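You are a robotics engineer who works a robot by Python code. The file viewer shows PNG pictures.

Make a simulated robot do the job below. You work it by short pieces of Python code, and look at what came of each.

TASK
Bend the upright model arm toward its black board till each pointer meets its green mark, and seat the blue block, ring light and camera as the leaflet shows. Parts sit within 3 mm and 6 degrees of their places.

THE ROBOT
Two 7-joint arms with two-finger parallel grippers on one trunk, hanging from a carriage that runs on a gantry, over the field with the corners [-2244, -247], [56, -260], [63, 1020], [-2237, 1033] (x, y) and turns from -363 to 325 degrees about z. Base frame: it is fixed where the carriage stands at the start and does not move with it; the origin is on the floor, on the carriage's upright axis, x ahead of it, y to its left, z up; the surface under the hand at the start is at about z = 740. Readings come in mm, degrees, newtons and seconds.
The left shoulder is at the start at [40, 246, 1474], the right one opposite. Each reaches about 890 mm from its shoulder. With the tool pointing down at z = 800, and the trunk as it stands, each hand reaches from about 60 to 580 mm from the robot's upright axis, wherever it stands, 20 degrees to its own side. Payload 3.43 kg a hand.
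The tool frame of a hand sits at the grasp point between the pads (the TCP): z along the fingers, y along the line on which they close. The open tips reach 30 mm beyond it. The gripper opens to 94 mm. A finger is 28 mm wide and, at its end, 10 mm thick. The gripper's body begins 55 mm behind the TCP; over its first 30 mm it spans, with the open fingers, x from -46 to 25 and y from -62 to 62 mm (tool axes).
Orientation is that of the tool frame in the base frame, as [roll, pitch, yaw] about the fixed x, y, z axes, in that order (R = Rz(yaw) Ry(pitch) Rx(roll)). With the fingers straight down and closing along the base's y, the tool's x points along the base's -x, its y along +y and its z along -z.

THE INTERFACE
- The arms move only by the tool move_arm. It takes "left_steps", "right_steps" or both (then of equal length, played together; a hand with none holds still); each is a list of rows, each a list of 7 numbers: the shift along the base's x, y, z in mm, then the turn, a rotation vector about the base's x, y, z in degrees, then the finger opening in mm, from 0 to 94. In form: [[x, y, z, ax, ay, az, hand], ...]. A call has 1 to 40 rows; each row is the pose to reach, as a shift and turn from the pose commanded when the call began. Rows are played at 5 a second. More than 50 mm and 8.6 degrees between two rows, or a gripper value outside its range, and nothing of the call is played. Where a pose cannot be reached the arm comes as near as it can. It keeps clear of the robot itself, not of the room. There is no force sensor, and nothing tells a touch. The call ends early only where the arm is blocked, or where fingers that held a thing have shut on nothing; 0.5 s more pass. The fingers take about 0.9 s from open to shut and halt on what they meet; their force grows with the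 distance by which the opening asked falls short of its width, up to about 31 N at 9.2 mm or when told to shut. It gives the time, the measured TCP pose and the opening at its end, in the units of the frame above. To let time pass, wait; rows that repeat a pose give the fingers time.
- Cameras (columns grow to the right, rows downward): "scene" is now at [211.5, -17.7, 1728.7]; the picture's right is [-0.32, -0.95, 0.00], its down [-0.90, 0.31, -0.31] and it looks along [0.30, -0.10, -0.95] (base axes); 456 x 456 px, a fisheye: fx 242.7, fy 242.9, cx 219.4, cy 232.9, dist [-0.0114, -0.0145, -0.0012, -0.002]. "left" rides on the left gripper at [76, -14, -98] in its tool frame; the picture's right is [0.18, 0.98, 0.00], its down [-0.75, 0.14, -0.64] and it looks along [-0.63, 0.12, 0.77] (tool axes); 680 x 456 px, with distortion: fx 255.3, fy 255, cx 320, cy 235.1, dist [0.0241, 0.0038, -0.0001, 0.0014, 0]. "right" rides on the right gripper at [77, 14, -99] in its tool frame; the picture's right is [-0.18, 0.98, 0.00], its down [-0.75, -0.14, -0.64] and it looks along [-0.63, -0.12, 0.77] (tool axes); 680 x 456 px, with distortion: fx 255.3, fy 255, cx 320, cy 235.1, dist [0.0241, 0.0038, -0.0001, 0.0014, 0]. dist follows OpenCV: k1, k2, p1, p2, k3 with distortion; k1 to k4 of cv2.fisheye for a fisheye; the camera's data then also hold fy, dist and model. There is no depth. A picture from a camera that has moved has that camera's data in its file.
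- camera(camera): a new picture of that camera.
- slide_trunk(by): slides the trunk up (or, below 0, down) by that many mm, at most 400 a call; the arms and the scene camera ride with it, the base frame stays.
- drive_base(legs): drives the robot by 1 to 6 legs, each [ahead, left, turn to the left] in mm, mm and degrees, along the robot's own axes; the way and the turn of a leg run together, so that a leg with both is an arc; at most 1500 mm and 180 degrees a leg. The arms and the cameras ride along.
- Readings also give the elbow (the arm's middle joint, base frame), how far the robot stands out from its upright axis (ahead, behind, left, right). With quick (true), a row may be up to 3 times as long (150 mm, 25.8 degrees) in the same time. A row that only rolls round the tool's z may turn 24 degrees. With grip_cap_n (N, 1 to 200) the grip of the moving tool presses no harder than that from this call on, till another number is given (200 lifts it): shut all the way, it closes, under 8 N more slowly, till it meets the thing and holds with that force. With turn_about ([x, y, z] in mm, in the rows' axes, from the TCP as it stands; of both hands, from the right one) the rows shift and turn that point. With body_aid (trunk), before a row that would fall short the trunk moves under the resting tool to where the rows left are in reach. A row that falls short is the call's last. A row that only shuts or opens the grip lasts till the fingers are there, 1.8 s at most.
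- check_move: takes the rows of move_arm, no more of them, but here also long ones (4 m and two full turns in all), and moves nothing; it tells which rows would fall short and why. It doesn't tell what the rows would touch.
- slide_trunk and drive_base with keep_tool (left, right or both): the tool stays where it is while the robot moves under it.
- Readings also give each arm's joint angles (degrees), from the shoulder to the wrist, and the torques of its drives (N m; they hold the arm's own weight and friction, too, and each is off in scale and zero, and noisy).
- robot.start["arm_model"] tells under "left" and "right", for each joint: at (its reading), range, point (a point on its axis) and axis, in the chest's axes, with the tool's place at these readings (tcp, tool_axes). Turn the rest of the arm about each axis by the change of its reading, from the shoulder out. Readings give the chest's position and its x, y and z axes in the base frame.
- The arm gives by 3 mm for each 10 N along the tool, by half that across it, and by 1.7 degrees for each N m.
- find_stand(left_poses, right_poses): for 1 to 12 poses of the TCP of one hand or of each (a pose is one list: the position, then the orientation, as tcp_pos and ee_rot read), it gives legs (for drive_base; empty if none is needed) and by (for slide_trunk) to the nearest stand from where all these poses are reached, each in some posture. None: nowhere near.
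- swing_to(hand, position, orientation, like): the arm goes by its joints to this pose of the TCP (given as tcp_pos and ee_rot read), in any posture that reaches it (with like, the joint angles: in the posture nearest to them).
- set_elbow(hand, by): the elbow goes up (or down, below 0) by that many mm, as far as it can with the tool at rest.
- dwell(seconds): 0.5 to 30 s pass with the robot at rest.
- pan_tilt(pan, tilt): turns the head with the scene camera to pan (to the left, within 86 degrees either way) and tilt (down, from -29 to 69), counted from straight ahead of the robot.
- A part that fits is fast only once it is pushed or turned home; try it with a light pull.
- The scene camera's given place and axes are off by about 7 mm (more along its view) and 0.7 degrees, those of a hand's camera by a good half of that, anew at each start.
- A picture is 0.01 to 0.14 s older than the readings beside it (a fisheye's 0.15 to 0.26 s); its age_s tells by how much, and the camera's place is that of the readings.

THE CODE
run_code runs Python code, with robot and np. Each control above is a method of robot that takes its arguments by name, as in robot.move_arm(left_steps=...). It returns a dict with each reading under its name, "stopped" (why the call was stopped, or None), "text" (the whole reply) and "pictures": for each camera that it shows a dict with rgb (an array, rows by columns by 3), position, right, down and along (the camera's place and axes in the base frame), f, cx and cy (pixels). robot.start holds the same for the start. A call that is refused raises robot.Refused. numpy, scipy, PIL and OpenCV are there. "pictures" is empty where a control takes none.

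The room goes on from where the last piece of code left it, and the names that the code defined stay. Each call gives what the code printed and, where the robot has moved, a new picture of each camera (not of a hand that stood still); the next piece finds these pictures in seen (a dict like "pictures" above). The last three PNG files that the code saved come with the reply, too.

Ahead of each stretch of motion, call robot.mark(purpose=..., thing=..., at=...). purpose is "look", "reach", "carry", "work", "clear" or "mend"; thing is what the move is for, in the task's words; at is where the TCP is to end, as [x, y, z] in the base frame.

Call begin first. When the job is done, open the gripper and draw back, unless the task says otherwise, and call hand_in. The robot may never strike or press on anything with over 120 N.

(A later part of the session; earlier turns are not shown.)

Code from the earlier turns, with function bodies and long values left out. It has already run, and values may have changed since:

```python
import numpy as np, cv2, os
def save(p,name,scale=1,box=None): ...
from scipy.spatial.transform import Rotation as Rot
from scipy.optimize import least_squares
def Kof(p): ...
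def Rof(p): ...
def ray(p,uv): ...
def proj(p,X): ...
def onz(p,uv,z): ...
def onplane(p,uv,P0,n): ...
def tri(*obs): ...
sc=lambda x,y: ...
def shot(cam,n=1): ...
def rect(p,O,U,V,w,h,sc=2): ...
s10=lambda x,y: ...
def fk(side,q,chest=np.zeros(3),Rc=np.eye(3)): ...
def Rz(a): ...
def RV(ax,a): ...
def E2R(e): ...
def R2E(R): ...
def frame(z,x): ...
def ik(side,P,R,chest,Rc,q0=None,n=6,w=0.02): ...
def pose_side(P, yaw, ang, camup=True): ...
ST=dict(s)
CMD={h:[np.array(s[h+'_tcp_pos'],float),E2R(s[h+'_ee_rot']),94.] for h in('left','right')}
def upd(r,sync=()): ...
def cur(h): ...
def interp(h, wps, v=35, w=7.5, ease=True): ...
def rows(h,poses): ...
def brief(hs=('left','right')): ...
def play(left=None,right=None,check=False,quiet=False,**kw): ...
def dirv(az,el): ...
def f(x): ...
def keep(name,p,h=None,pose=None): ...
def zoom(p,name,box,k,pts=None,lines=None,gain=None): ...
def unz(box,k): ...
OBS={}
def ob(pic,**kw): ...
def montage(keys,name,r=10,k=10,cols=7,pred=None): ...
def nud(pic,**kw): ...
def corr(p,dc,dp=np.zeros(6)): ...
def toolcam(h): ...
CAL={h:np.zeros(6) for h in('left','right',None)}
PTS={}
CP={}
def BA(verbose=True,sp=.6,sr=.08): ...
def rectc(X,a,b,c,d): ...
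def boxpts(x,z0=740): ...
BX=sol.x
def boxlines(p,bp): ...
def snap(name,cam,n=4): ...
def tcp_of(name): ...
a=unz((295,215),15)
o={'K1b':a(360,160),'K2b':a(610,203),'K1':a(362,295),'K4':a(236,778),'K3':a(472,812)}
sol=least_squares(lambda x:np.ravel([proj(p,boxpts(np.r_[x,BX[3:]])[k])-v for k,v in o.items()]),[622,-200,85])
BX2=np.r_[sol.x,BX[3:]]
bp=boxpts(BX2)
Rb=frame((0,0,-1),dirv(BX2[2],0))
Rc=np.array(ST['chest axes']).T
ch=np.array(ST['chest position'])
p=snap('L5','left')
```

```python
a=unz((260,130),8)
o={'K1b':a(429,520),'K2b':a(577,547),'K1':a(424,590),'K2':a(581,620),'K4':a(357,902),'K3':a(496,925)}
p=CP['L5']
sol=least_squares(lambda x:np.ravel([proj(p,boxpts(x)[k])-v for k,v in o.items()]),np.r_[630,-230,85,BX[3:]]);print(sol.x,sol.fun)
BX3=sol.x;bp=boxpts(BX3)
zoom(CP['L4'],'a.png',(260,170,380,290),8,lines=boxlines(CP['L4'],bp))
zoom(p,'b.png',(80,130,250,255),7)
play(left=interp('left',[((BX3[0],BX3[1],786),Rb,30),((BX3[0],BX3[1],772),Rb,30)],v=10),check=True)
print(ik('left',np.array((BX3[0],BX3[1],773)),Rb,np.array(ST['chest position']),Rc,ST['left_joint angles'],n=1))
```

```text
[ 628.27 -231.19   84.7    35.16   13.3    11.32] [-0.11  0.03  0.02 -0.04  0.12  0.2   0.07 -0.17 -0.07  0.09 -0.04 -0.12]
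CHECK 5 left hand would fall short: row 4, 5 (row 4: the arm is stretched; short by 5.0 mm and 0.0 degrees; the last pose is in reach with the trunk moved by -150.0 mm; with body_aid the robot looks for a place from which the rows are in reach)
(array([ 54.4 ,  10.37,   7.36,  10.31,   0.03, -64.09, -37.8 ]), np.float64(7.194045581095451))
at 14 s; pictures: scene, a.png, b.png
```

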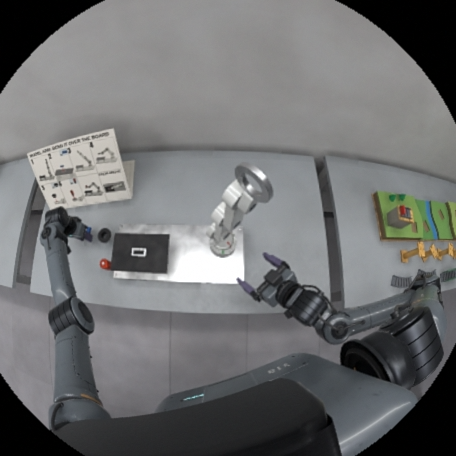

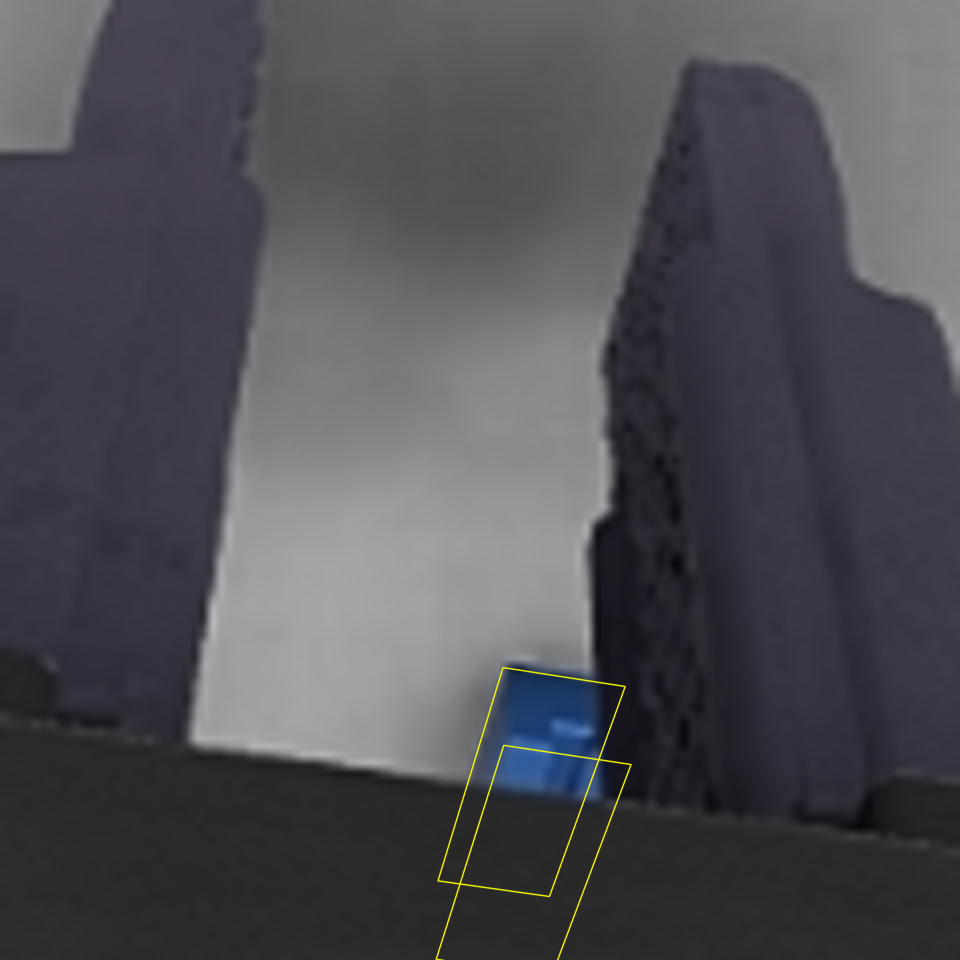

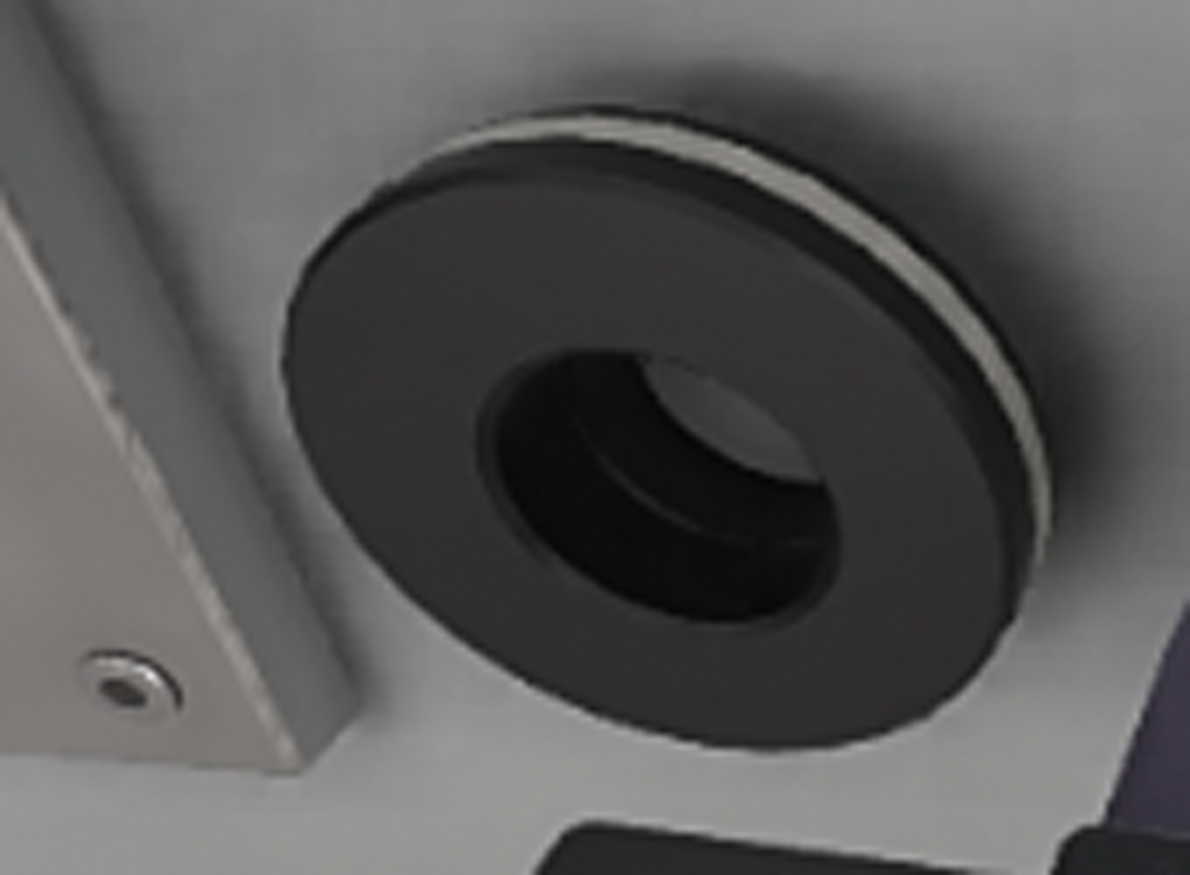

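```python
a=unz((80,130),7)
ob('L5',PA=a(300,772),SA=a(123,691))
print('table z from plate edge',onplane(CP['L5'],a(360,706),PTS['PA'],np.array([1,0,0.])),onplane(CP['L5'],a(300,772),PTS['PA'],np.array([1,0,0.])))
robot.mark(purpose='reach',thing='blue block',at=[float(BX3[0]),float(BX3[1]),774])
r=upd(robot.slide_trunk(by=-60,keep_tool='left'),sync=('left','right'));brief()
p=snap('L6','left');R4=snap('R4','right')
CMD['left'][:2]=tcp_of('L6');CMD['right'][:2]=tcp_of('R4');print(CMD['left'][0])
Rb=frame((0,0,-1),dirv(BX3[2],0))
r=play(left=interp('left',[((BX3[0]-.8,BX3[1]+6,784),Rb,30),((BX3[0]-.8,BX3[1],774.5),Rb,30)],v=10))
p=snap('L7','left');print(tcp_of('L7')[0])
zoom(p,'a.png',(260,130,380,250),8,lines=boxlines(p,bp))
```

```text
table z from plate edge [ 486.14 -261.49  738.95] [ 486.14 -261.57  749.98]
left [623.5, -199.7, 786.2] [179.9, 0.0, 85.5] grip 30.0 q [37.3, 10.5, 13.4, 51.7, -23.9, -90.2, -18.0] tau [21.17, 5.59, 0.01, 9.68, 0.05, 0.04, -0.02] elbow [433.7, 101.4, 1008.0] err [0. 0. 0.] [0. 0. 0.]
right [-9.5, -61.5, 866.0] [179.7, 47.7, 132.6] grip 93.9 q [-11.5, 59.5, -70.0, 143.6, 49.0, -43.1, 12.0] tau [3.47, 5.66, 0.07, 8.29, 0.0, 0.66, -0.14] elbow [-441.7, 43.9, 1055.5] err [0. 0. 0.] [0. 0. 0.]
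t 16.0 base [45.1, 238.4, -69.7] chest [45.0, 240.1, 1250.4] stopped None
[ 623.39 -201.32  785.95]
left [627.7, -230.5, 775.4] [-180.0, -0.1, 84.4] grip 30.0 q [46.2, 11.9, 7.4, 35.0, -19.6, -81.9, -20.3] tau [22.01, 4.56, 0.79, 10.05, -0.14, -0.13, 0.01] elbow [449.1, 67.9, 1044.9] err [0.23 0.69 0.9 ] [ 0.1  -0.01 -0.3 ]
t 17.3 base [45.2, 238.4, -69.7] chest [44.9, 240.2, 1250.4] stopped None
[ 628.33 -230.12  774.38]
at 17 s; pictures: scene, right, left, a.png
```

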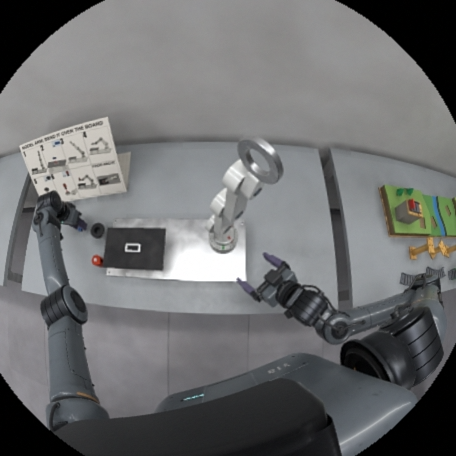

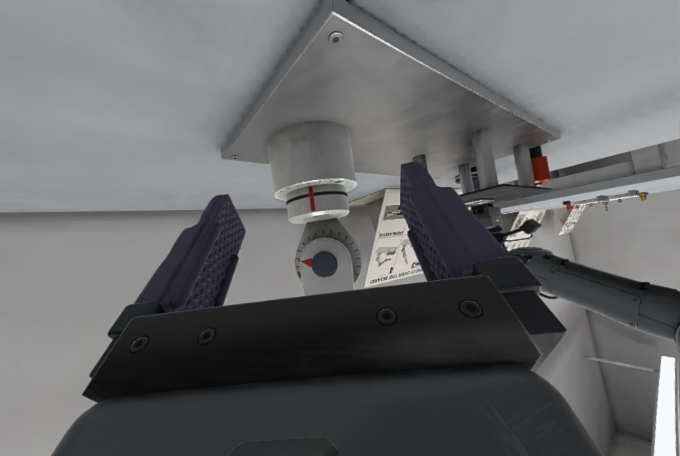

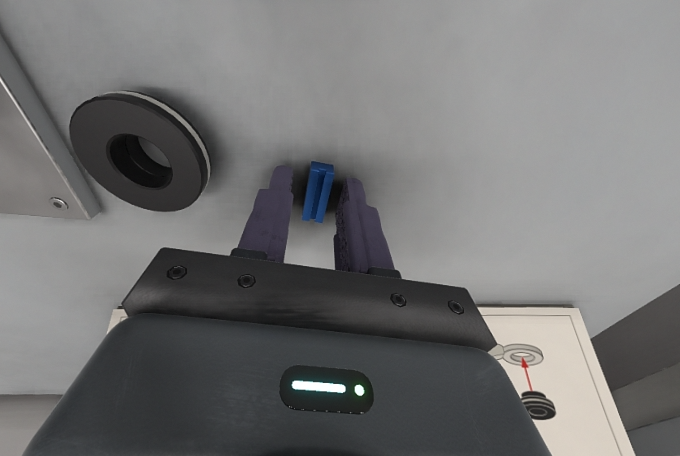

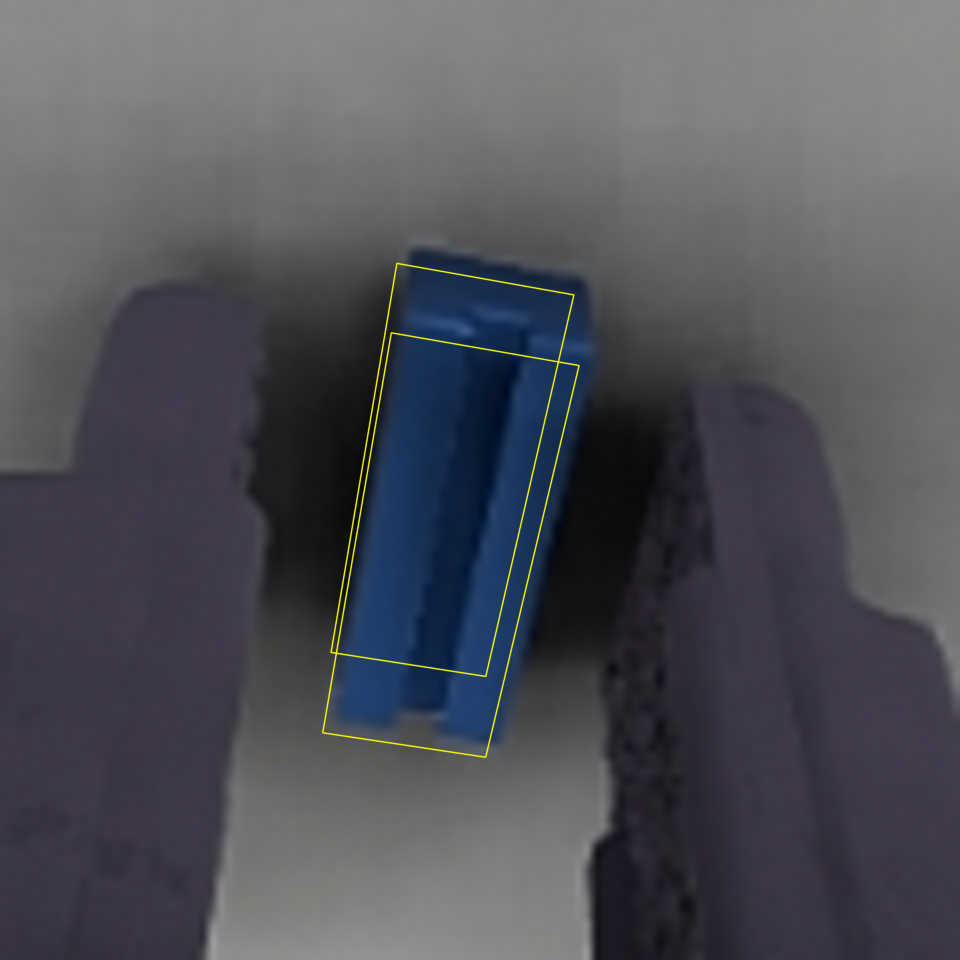

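```python
def grip(h,g,**kw):
    P,R,_=CMD[h]; return play(**{h:[(P,R,g)]},**kw)
r=grip('left',0,grip_cap_n=22)
p=snap('L8','left')
zoom(p,'a.png',(270,145,360,235),10)
if ST['left_grip_width']>8:
    robot.mark(purpose='carry',thing='blue block',at=[364,-134,865])
    r=upd(robot.slide_trunk(by=125),sync=('left','right'));brief()
    p=snap('L9','left');R5=snap('R5','right')
    zoom(p,'b.png',(270,145,360,235),10)
```

```text
left [627.6, -230.5, 775.4] [-180.0, -0.1, 84.4] grip 12.6 q [46.1, 11.9, 7.5, 35.1, -19.6, -81.9, -20.3] tau [22.77, 4.49, 0.54, 9.69, -0.02, 0.02, -0.02] elbow [447.9, 71.7, 1044.4] err [0.13 0.69 0.9 ] [ 0.1  -0.01 -0.3 ]
t 18.4 base [45.1, 238.4, -69.7] chest [44.9, 240.1, 1250.4] stopped None
left [626.5, -231.2, 898.9] [-180.0, -0.1, 84.4] grip 12.5 q [46.0, 11.9, 7.5, 35.1, -19.3, -81.8, -20.5] tau [22.27, 4.38, 0.95, 10.21, -0.12, -0.11, 0.01] elbow [448.6, 72.7, 1166.7] err [0. 0. 0.] [0. 0. 0.]
right [-11.6, -61.3, 990.3] [179.8, 47.7, 132.6] grip 93.9 q [-11.7, 59.5, -69.7, 143.5, 48.7, -43.1, 12.2] tau [3.41, 6.52, 0.56, 8.87, 0.25, 0.58, -0.26] elbow [-440.5, 48.3, 1183.1] err [0. 0. 0.] [0. 0. 0.]
t 20.5 base [45.1, 238.4, -69.7] chest [44.4, 239.7, 1376.6] stopped None
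at 21 s; pictures: scene, right, left, a.png, b.png
```

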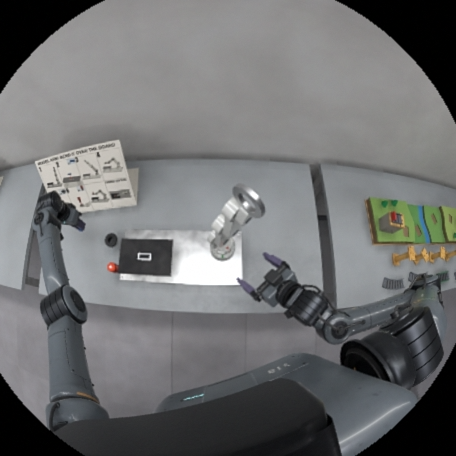

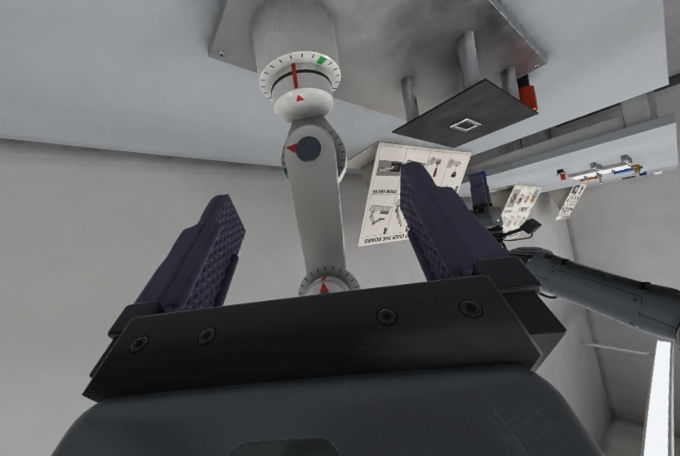

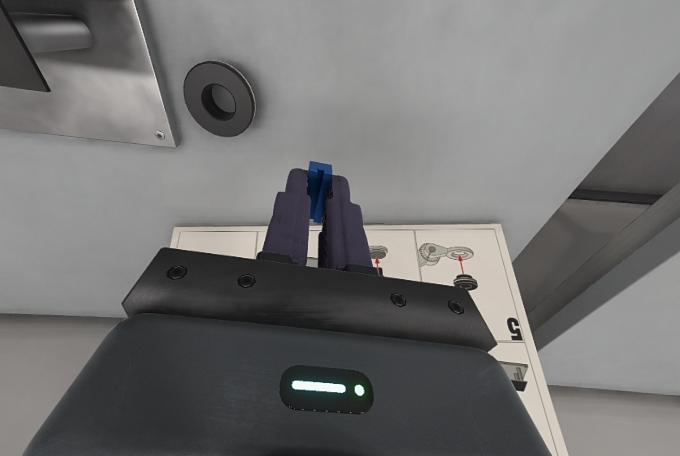

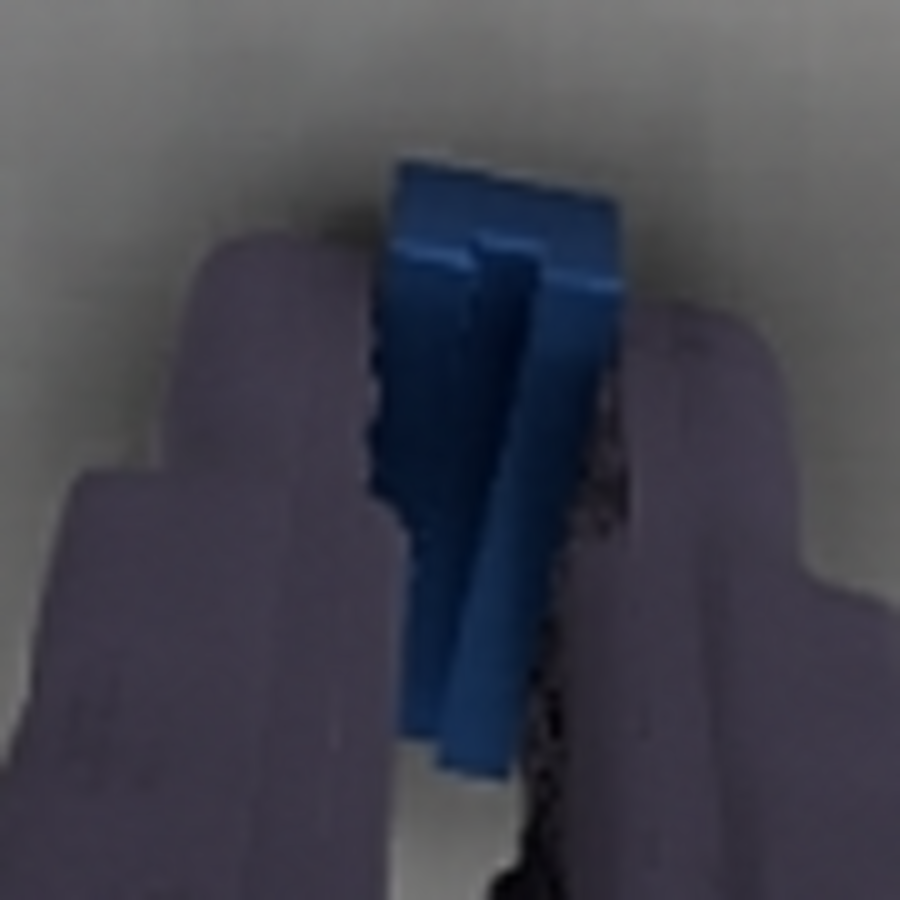

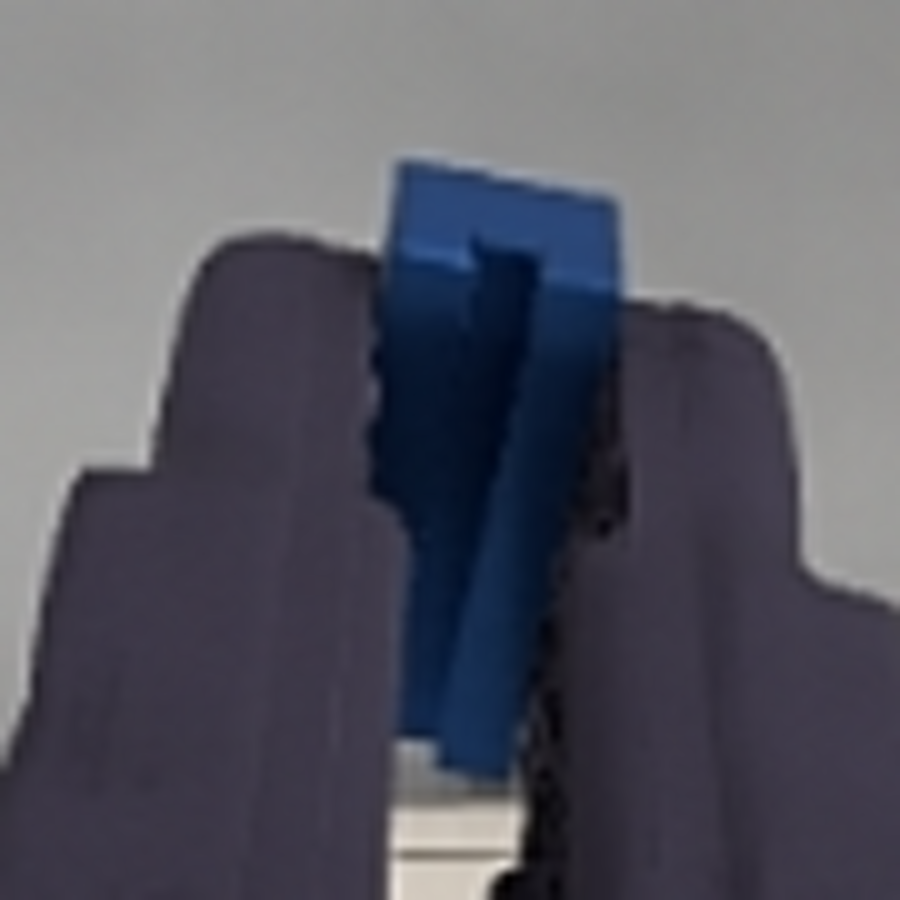

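```python
CMD['left'][:2]=tcp_of('L9');CMD['right'][:2]=tcp_of('R5')
Rf=frame((0,0,-1),dirv(-0.27,0))
r=play(left=interp('left',[((375,-137,897),frame((0,0,-1),dirv(3,0)),0),((363,-134,893),Rf,0)],v=28,w=7.5))
p=snap('L10','left');print(tcp_of('L10')[0])
zoom(p,'a.png',(270,110,380,240),8)
```

```text
left [364.0, -133.2, 894.6] [-180.0, 0.1, -0.3] grip 12.5 q [6.2, -4.5, -3.5, 94.6, -20.1, -101.8, -87.0] tau [11.62, -2.0, -0.49, 10.26, -0.05, -0.1, -0.03] elbow [286.3, 216.5, 1046.2] err [1.  0.8 1.6] [ 0.    0.1  -0.03]
t 24.1 base [45.2, 238.4, -69.7] chest [45.1, 239.7, 1377.3] stopped None
[ 362.66 -135.41  895.22]
at 24 s; pictures: scene, left, a.png
```

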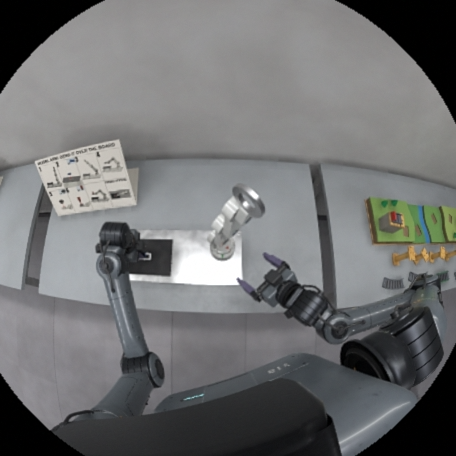

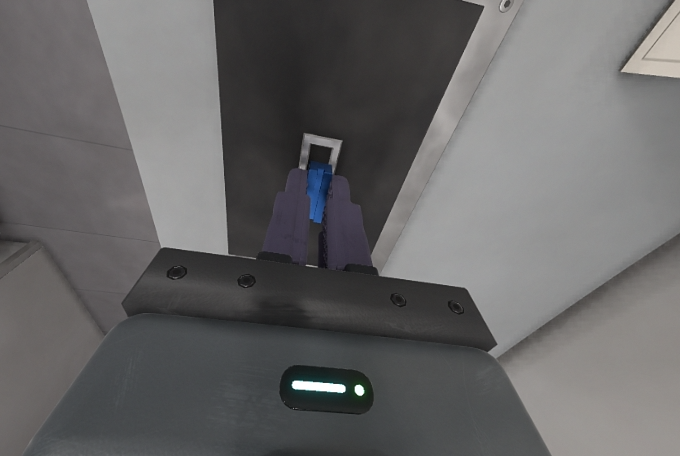

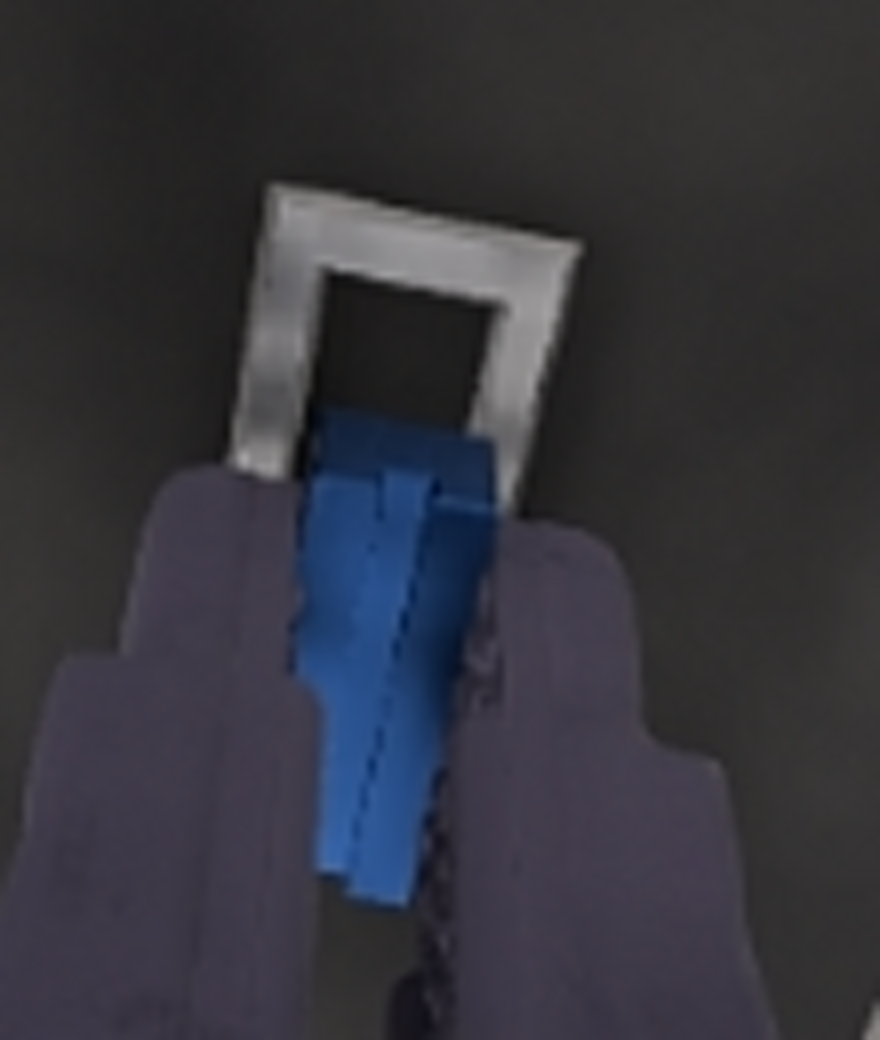

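```python
TC={h:corr(toolcam(h),CAL[h]) for h in('left','right')}
a=unz((270,145),10)
o={'K1b':a(396,159),'K2b':a(618,198),'K1':a(389,250),'K2':a(625,290),'K3':a(509,781)}
sol=least_squares(lambda x:np.ravel([proj(TC['left'],boxpts(np.r_[x[:3],35.2,13.25,x[4]],-x[3])[k]*[1,-1,-1])-v for k,v in o.items()]),[0,0,0,35,12]);print('block in tool',sol.x,sol.fun)
for z in(34.5,35.5,36.5): print(z,onz(TC['left'],o['K1b'],z),onz(TC['left'],o['K2b'],z))
a=unz((270,110),8)
for z in(61,64.5):
    print(z,[onz(TC['left'],a(*u),z) for u in[(268,181),(584,241),(326,266),(508,302),(296,470),(468,425),(228,455),(520,505)]])
zoom(p,'a.png',(440,0,540,50),12)
save(rect(TC['left'],(40,-80,64.5),(0,1,0),(-1,0,0),160,50,9),'b.png')
R6=snap('R6','right');zoom(R6,'c.png',(435,105,495,165),16)
```

```text
block in tool [-0.41  0.01  0.49 35.4  11.84] [ 0.11  0.03 -0.06 -0.01  0.06 -0.05 -0.12 -0.04  0.01  0.09]
34.5 [17.54 -6.88 34.5 ] [17.65  6.39 34.5 ]
35.5 [17.1  -6.84 35.5 ] [17.2   6.52 35.5 ]
36.5 [16.65 -6.81 36.5 ] [16.76  6.65 36.5 ]
61 [array([ 23.85, -12.85,  61.  ]), array([24.02, 13.31, 61.  ]), array([18.01, -7.13, 61.  ]), array([17.92,  8.32, 61.  ]), array([-0.29, -6.76, 61.  ]), array([ 6.71,  7.31, 61.  ]), array([ -0.03, -12.86,  61.  ]), array([ 0.21, 13.47, 61.  ])]
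64.5 [array([ 22.68, -12.86,  64.5 ]), array([22.85, 13.84, 64.5 ]), array([16.71, -7.03, 64.5 ]), array([16.63,  8.75, 64.5 ]), array([-1.96, -6.65, 64.5 ]), array([ 5.18,  7.72, 64.5 ]), array([ -1.7 , -12.88,  64.5 ]), array([-1.46, 14.  , 64.5 ])]
at 24 s; pictures: a.png, b.png, c.png
```

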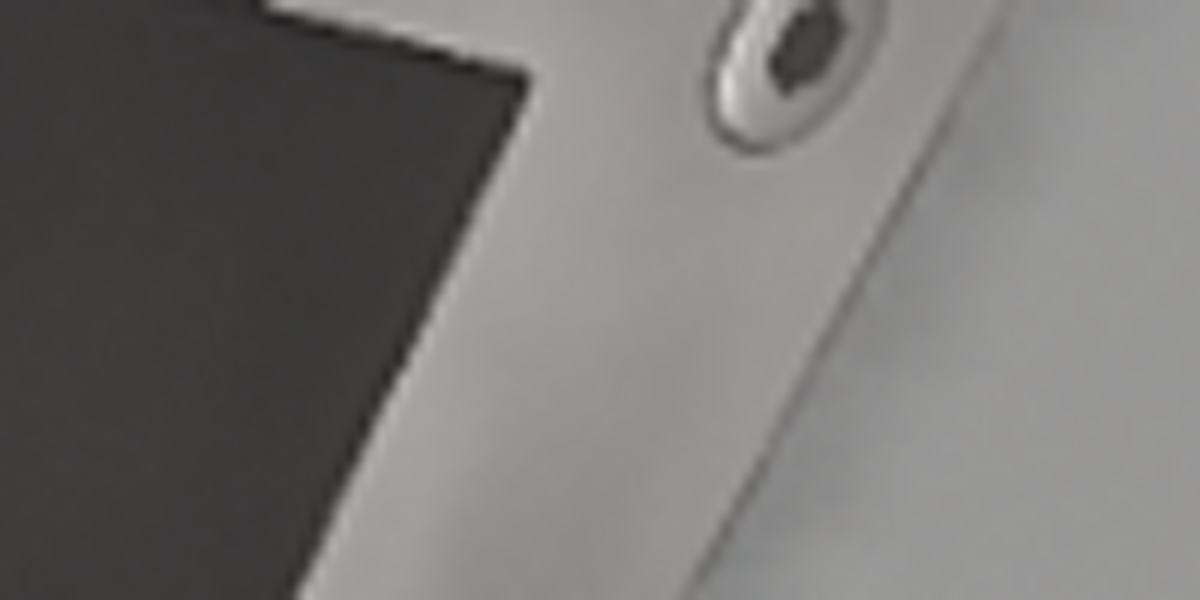

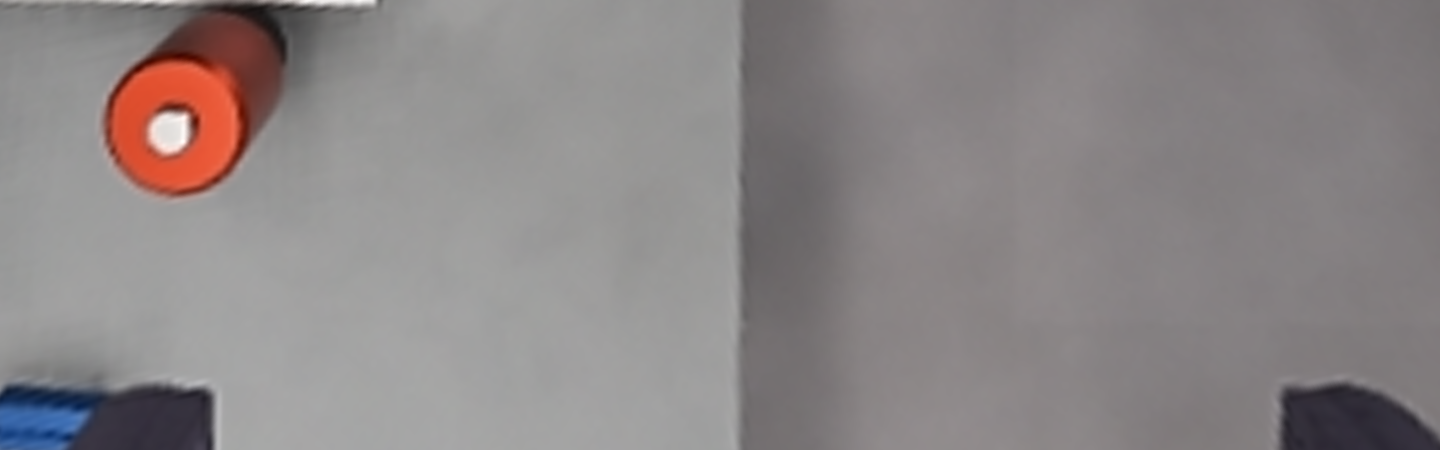

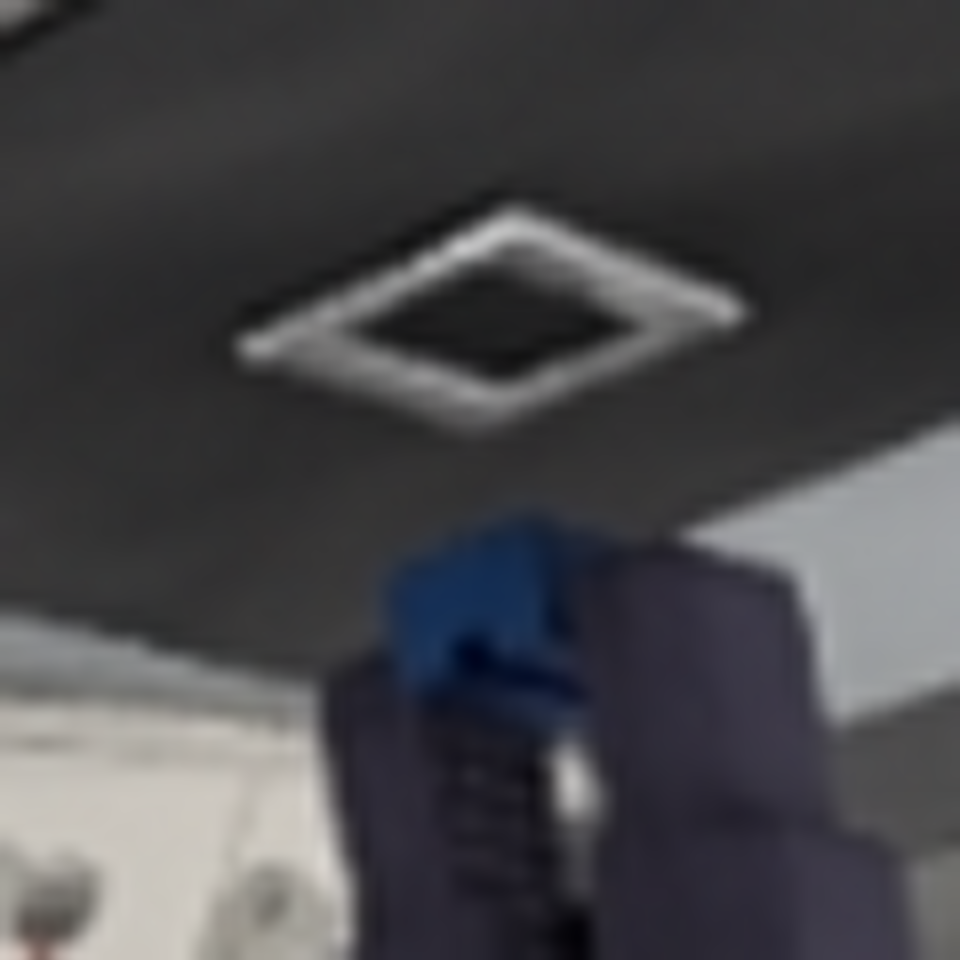

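```python
a=unz((440,0),12);ob('L10',BA=a(534,74),SA=a(805,45))
def intool(p,h='left'): q=dict(TC[h]);q['rgb']=p['rgb'];return q
print(onz(TC['left'],OBS[('L10','BA')],64.5),PTS['BA'])
r=play(left=interp('left',[((362.2,-134.5,870),Rf,0)],v=10))
p=snap('L11','left');print(tcp_of('L11')[0])
zoom(p,'a.png',(280,135,360,205),12)
save(rect(intool(p),(50,-80,41),(0,1,0),(-1,0,0),160,50,9),'b.png')
R6=snap('R6','right');zoom(R6,'c.png',(435,105,495,165),16)
```

```text
[98.45 65.99 64.5 ] [ 463.22 -199.85  829.74]
left [361.8, -131.7, 870.8] [-180.0, 0.1, -0.2] grip 12.5 q [6.0, -3.3, -4.7, 91.2, -20.0, -97.9, -85.7] tau [11.19, -1.84, -0.46, 9.9, -0.07, 0.02, -0.05] elbow [291.9, 216.7, 1044.0] err [-0.4  2.8  0.8] [0.   0.1  0.07]
t 25.1 base [45.2, 238.4, -69.7] chest [45.0, 239.9, 1377.3] stopped None
[ 361.39 -133.81  870.76]
at 25 s; pictures: scene, left, a.png, b.png, c.png
```

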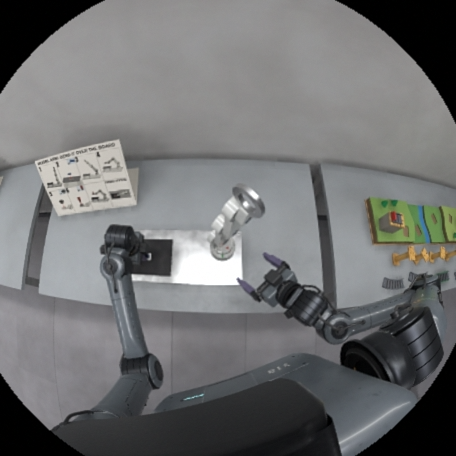

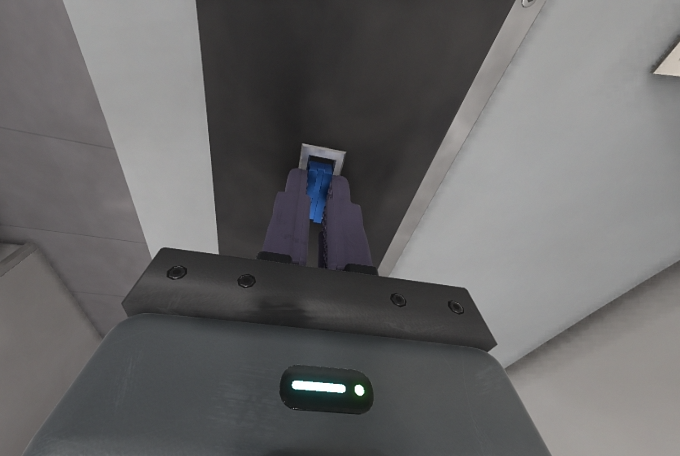

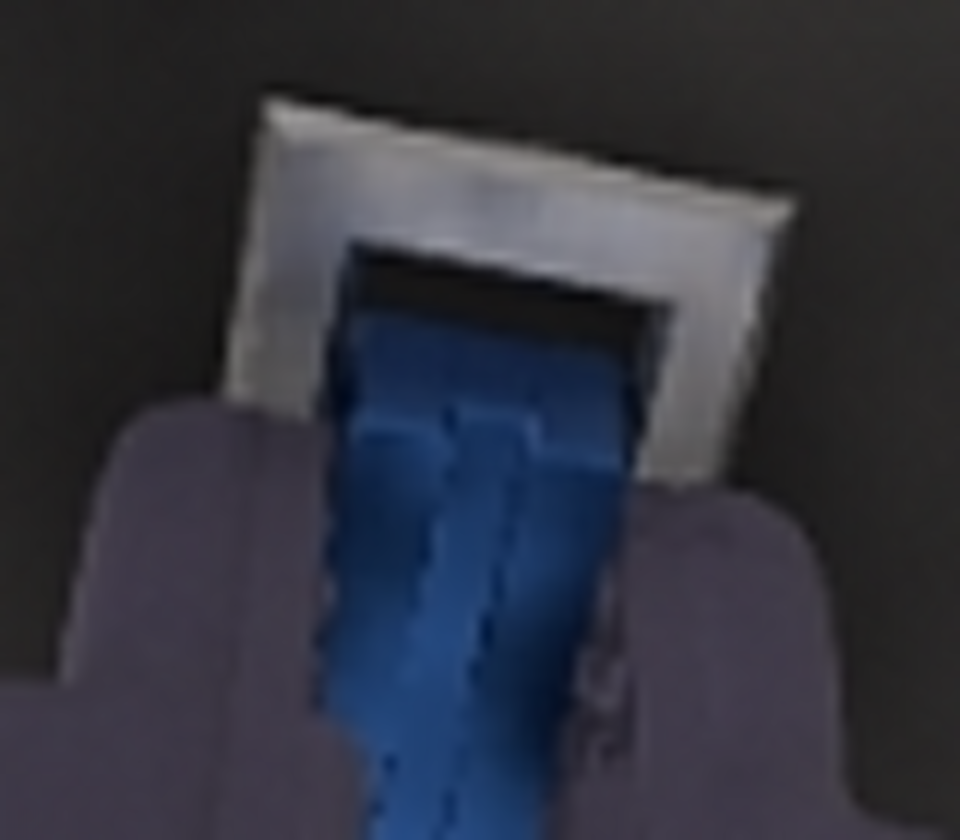

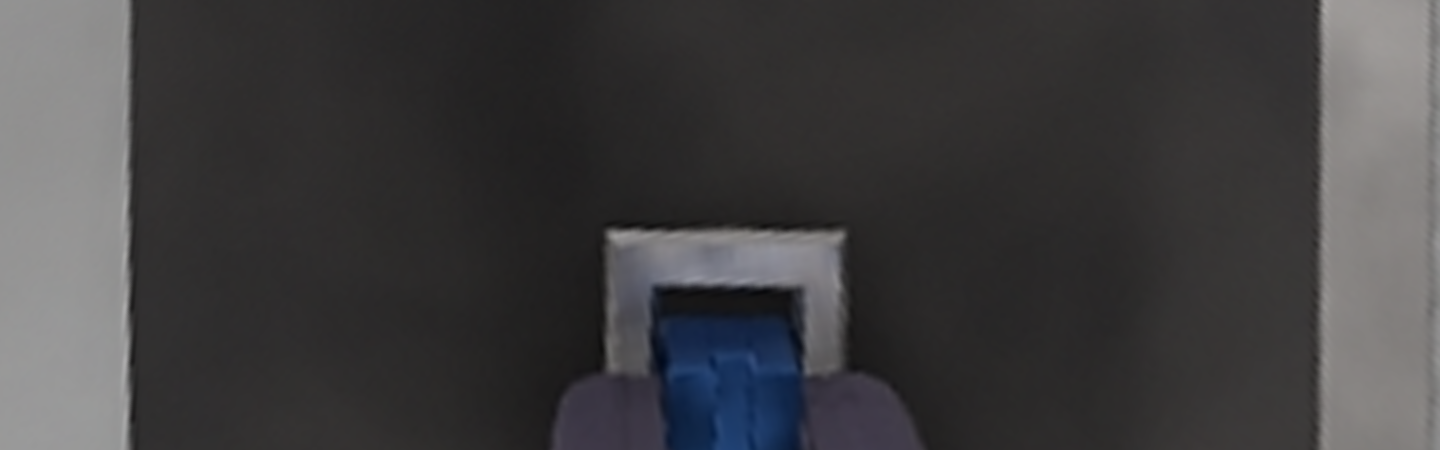

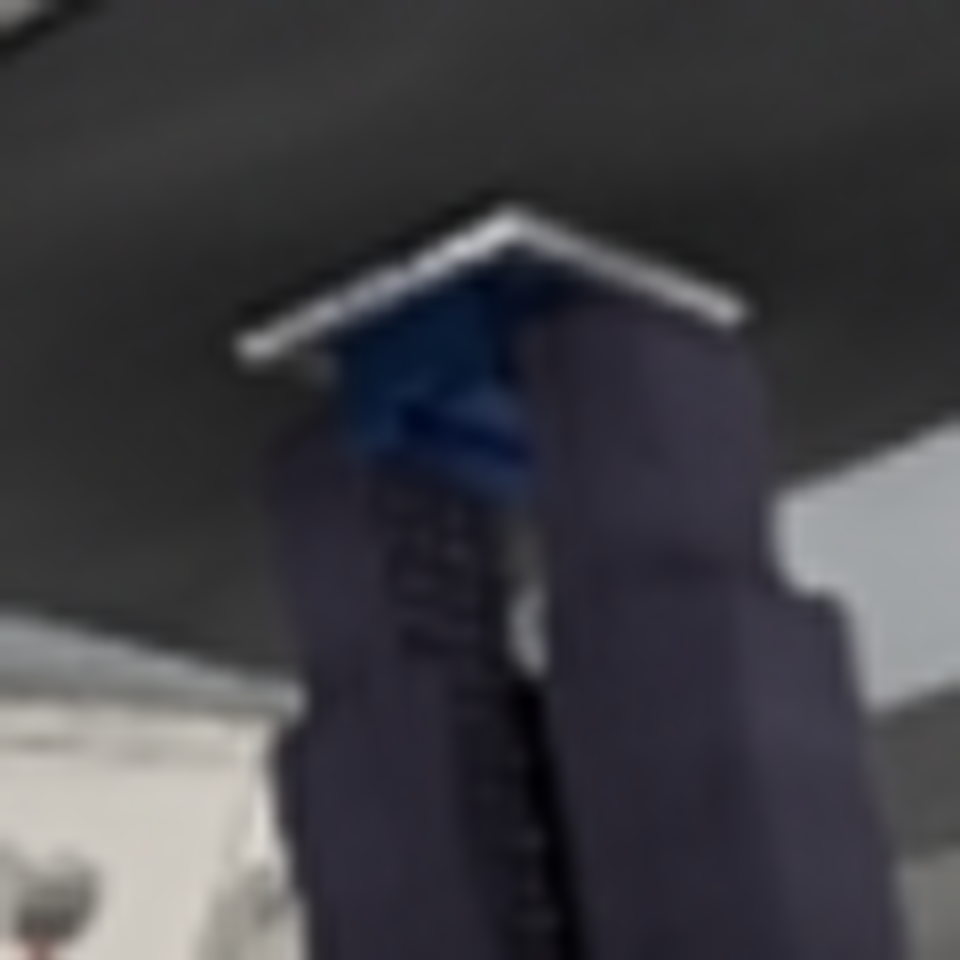

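```python
def taus(h,n=8):
    T=[]
    for i in range(n):
        r=robot.camera(camera=h);upd(r);T.append(ST[h+'_joint torques'])
    return np.mean(T,0),np.std(T,0)
def jac(h):
    q=np.array(ST[h+'_joint angles']);Rc=np.array(ST['chest axes']).T;p0,R0_,_=fk(h,q,np.zeros(3),Rc);J=[]
    for i in range(7):
        d=np.zeros(7);d[i]=.01;p1,R1_,_=fk(h,q+d,np.zeros(3),Rc)
        J.append(np.r_[(p1-p0)/1000,Rot.from_matrix(R1_@R0_.T).as_rotvec()]/np.radians(.01))
    return np.array(J).T
SG=np.array([.4,.4,.3,.25,.08,.08,.04])
def force(h,t0):
    t=np.array(ST[h+'_joint torques'])-t0;J=jac(h)
    return np.linalg.lstsq(J[:3].T/SG[:,None],t/SG,rcond=None)[0]
t0,sd=taus('left',3);print(t0,sd)
r=play(left=[(np.array(P),Rf,0) for P in[(363,-135.2,868.5),(363,-135.2,866),(363,-135.2,864),(363,-135.2,862)]])
print('force',force('left',t0))
p=snap('L12','left');print(tcp_of('L12')[0])
zoom(p,'a.png',(280,135,360,235),10)
save(rect(intool(p),(50,-80,35.4),(0,1,0),(-1,0,0),160,50,9),'b.png')
R6=snap('R6','right');zoom(R6,'c.png',(435,105,495,165),16)
```

```text
[11.19 -1.84 -0.46  9.9  -0.07  0.02 -0.05] [0. 0. 0. 0. 0. 0. 0.]
left [364.2, -134.9, 866.8] [-179.8, 0.1, -0.1] grip 12.6 q [6.4, -3.1, -4.8, 90.0, -20.0, -97.4, -85.6] tau [9.09, -0.71, 0.41, 4.86, 0.02, 1.58, -0.06] elbow [295.4, 214.4, 1045.9] err [1.2 0.3 4.8] [0.2  0.1  0.17]
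t 26.0 base [45.1, 238.5, -69.7] chest [45.1, 240.2, 1377.6] stopped None
force [  2.94  -8.59 -17.75]
[ 362.65 -135.78  865.43]
at 26 s; pictures: scene, left, a.png, b.png, c.png
```

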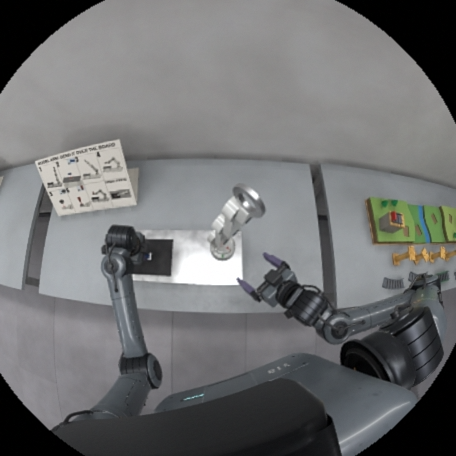

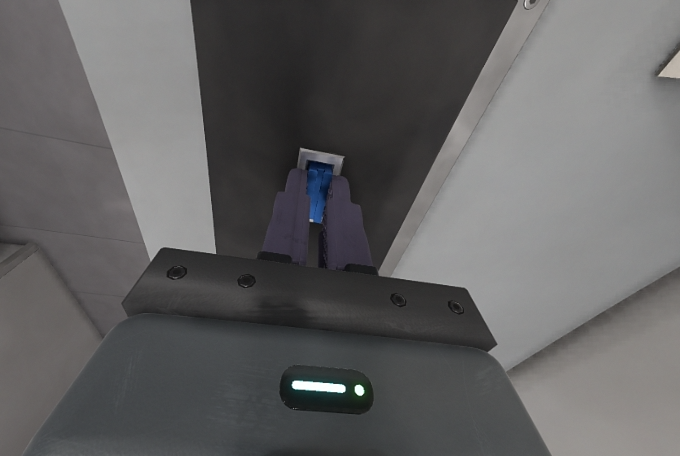

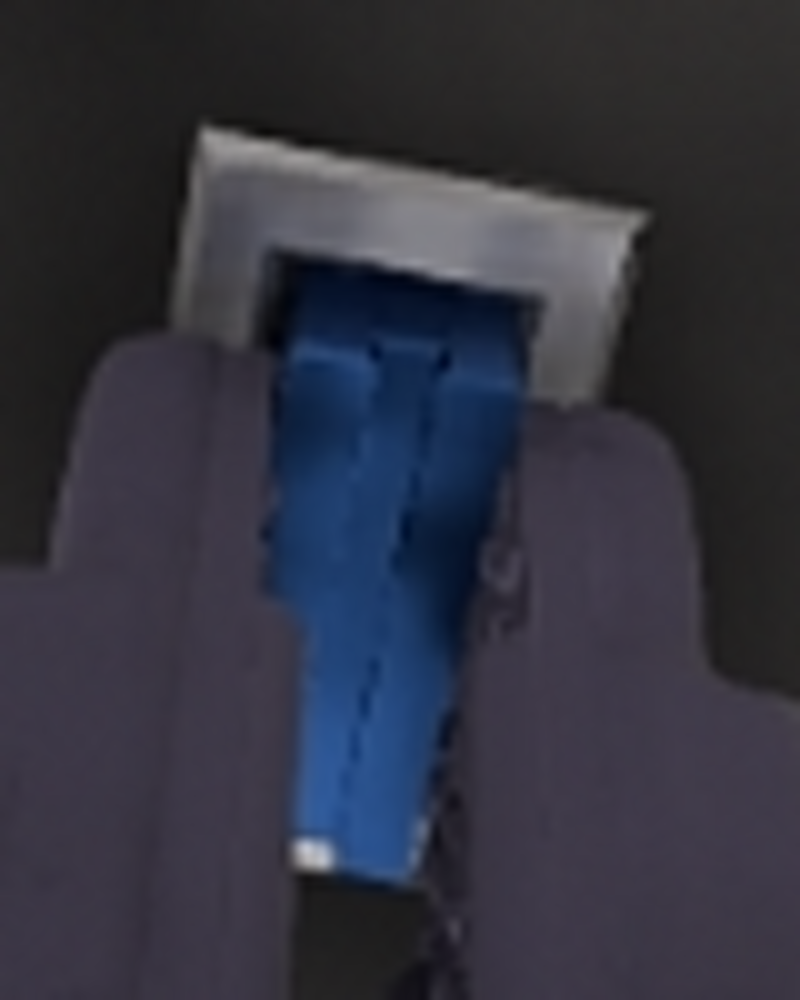

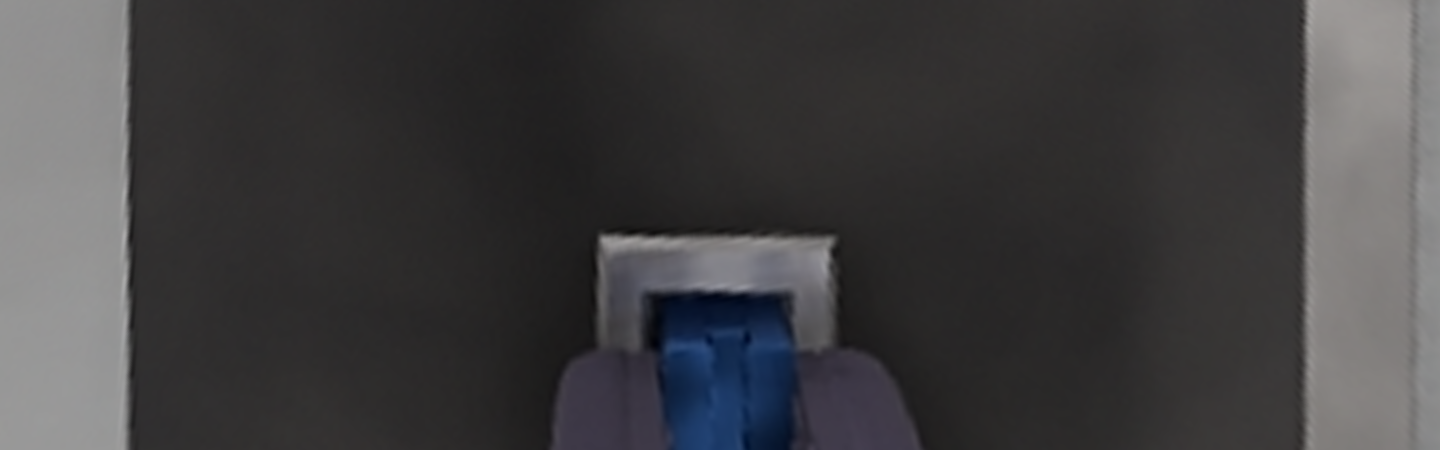

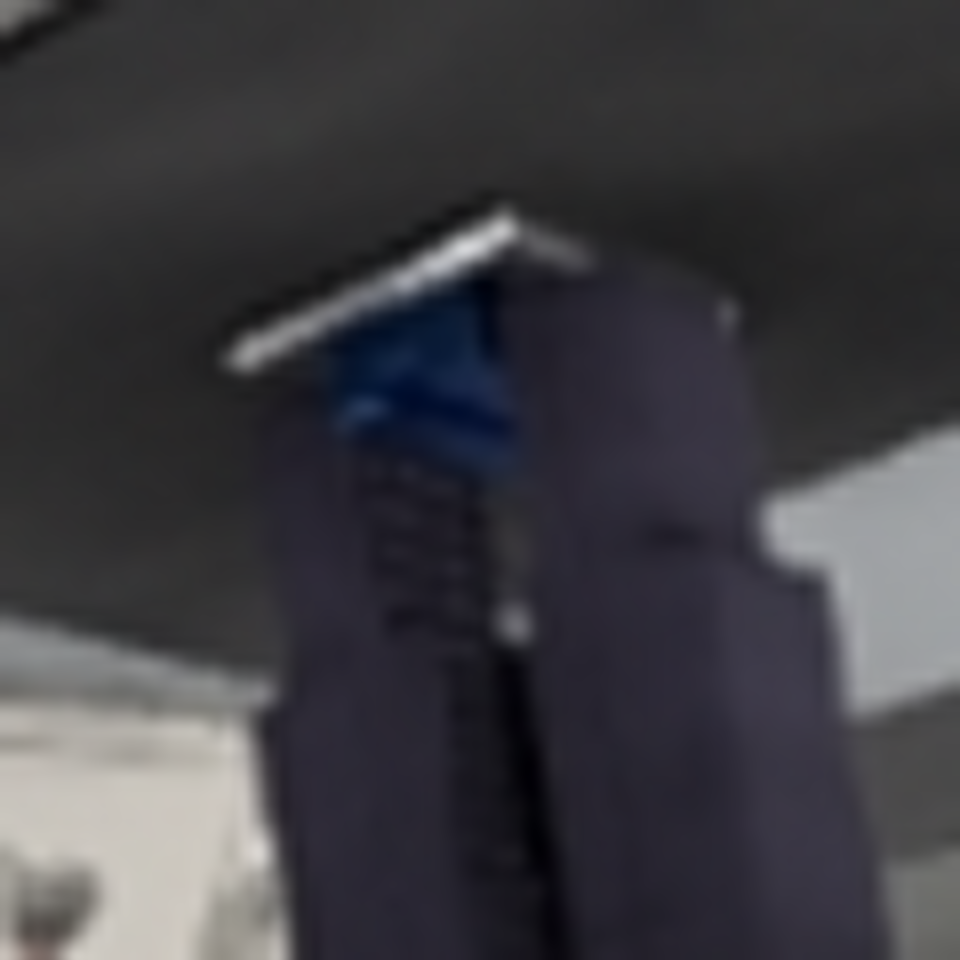

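```python
robot.mark(purpose='work',thing='blue block',at=[363,-135,867])
r=play(left=[(np.array(P),Rf,0) for P in[(363,-135,864.5),(363,-135,867)]])
print('force',force('left',t0))
p=snap('L13','left');print(tcp_of('L13')[0])
zoom(p,'a.png',(280,135,360,235),10)
save(rect(intool(p),(50,-80,35.4),(0,1,0),(-1,0,0),160,50,9),'b.png')
```

```text
left [364.2, -134.8, 866.7] [-179.9, 0.0, -0.1] grip 12.5 q [6.3, -3.1, -4.8, 90.2, -20.0, -97.5, -85.5] tau [11.91, -2.19, -1.41, 10.32, -0.12, 0.45, 0.06] elbow [293.7, 218.6, 1039.9] err [ 1.2  0.2 -0.3] [ 0.1  -0.    0.17]
t 26.6 base [45.2, 238.4, -69.7] chest [45.3, 240.0, 1377.0] stopped None
force [-0.99 -2.11  0.06]
[ 362.6  -135.69  865.4 ]
at 27 s; pictures: scene, a.png, b.png
```

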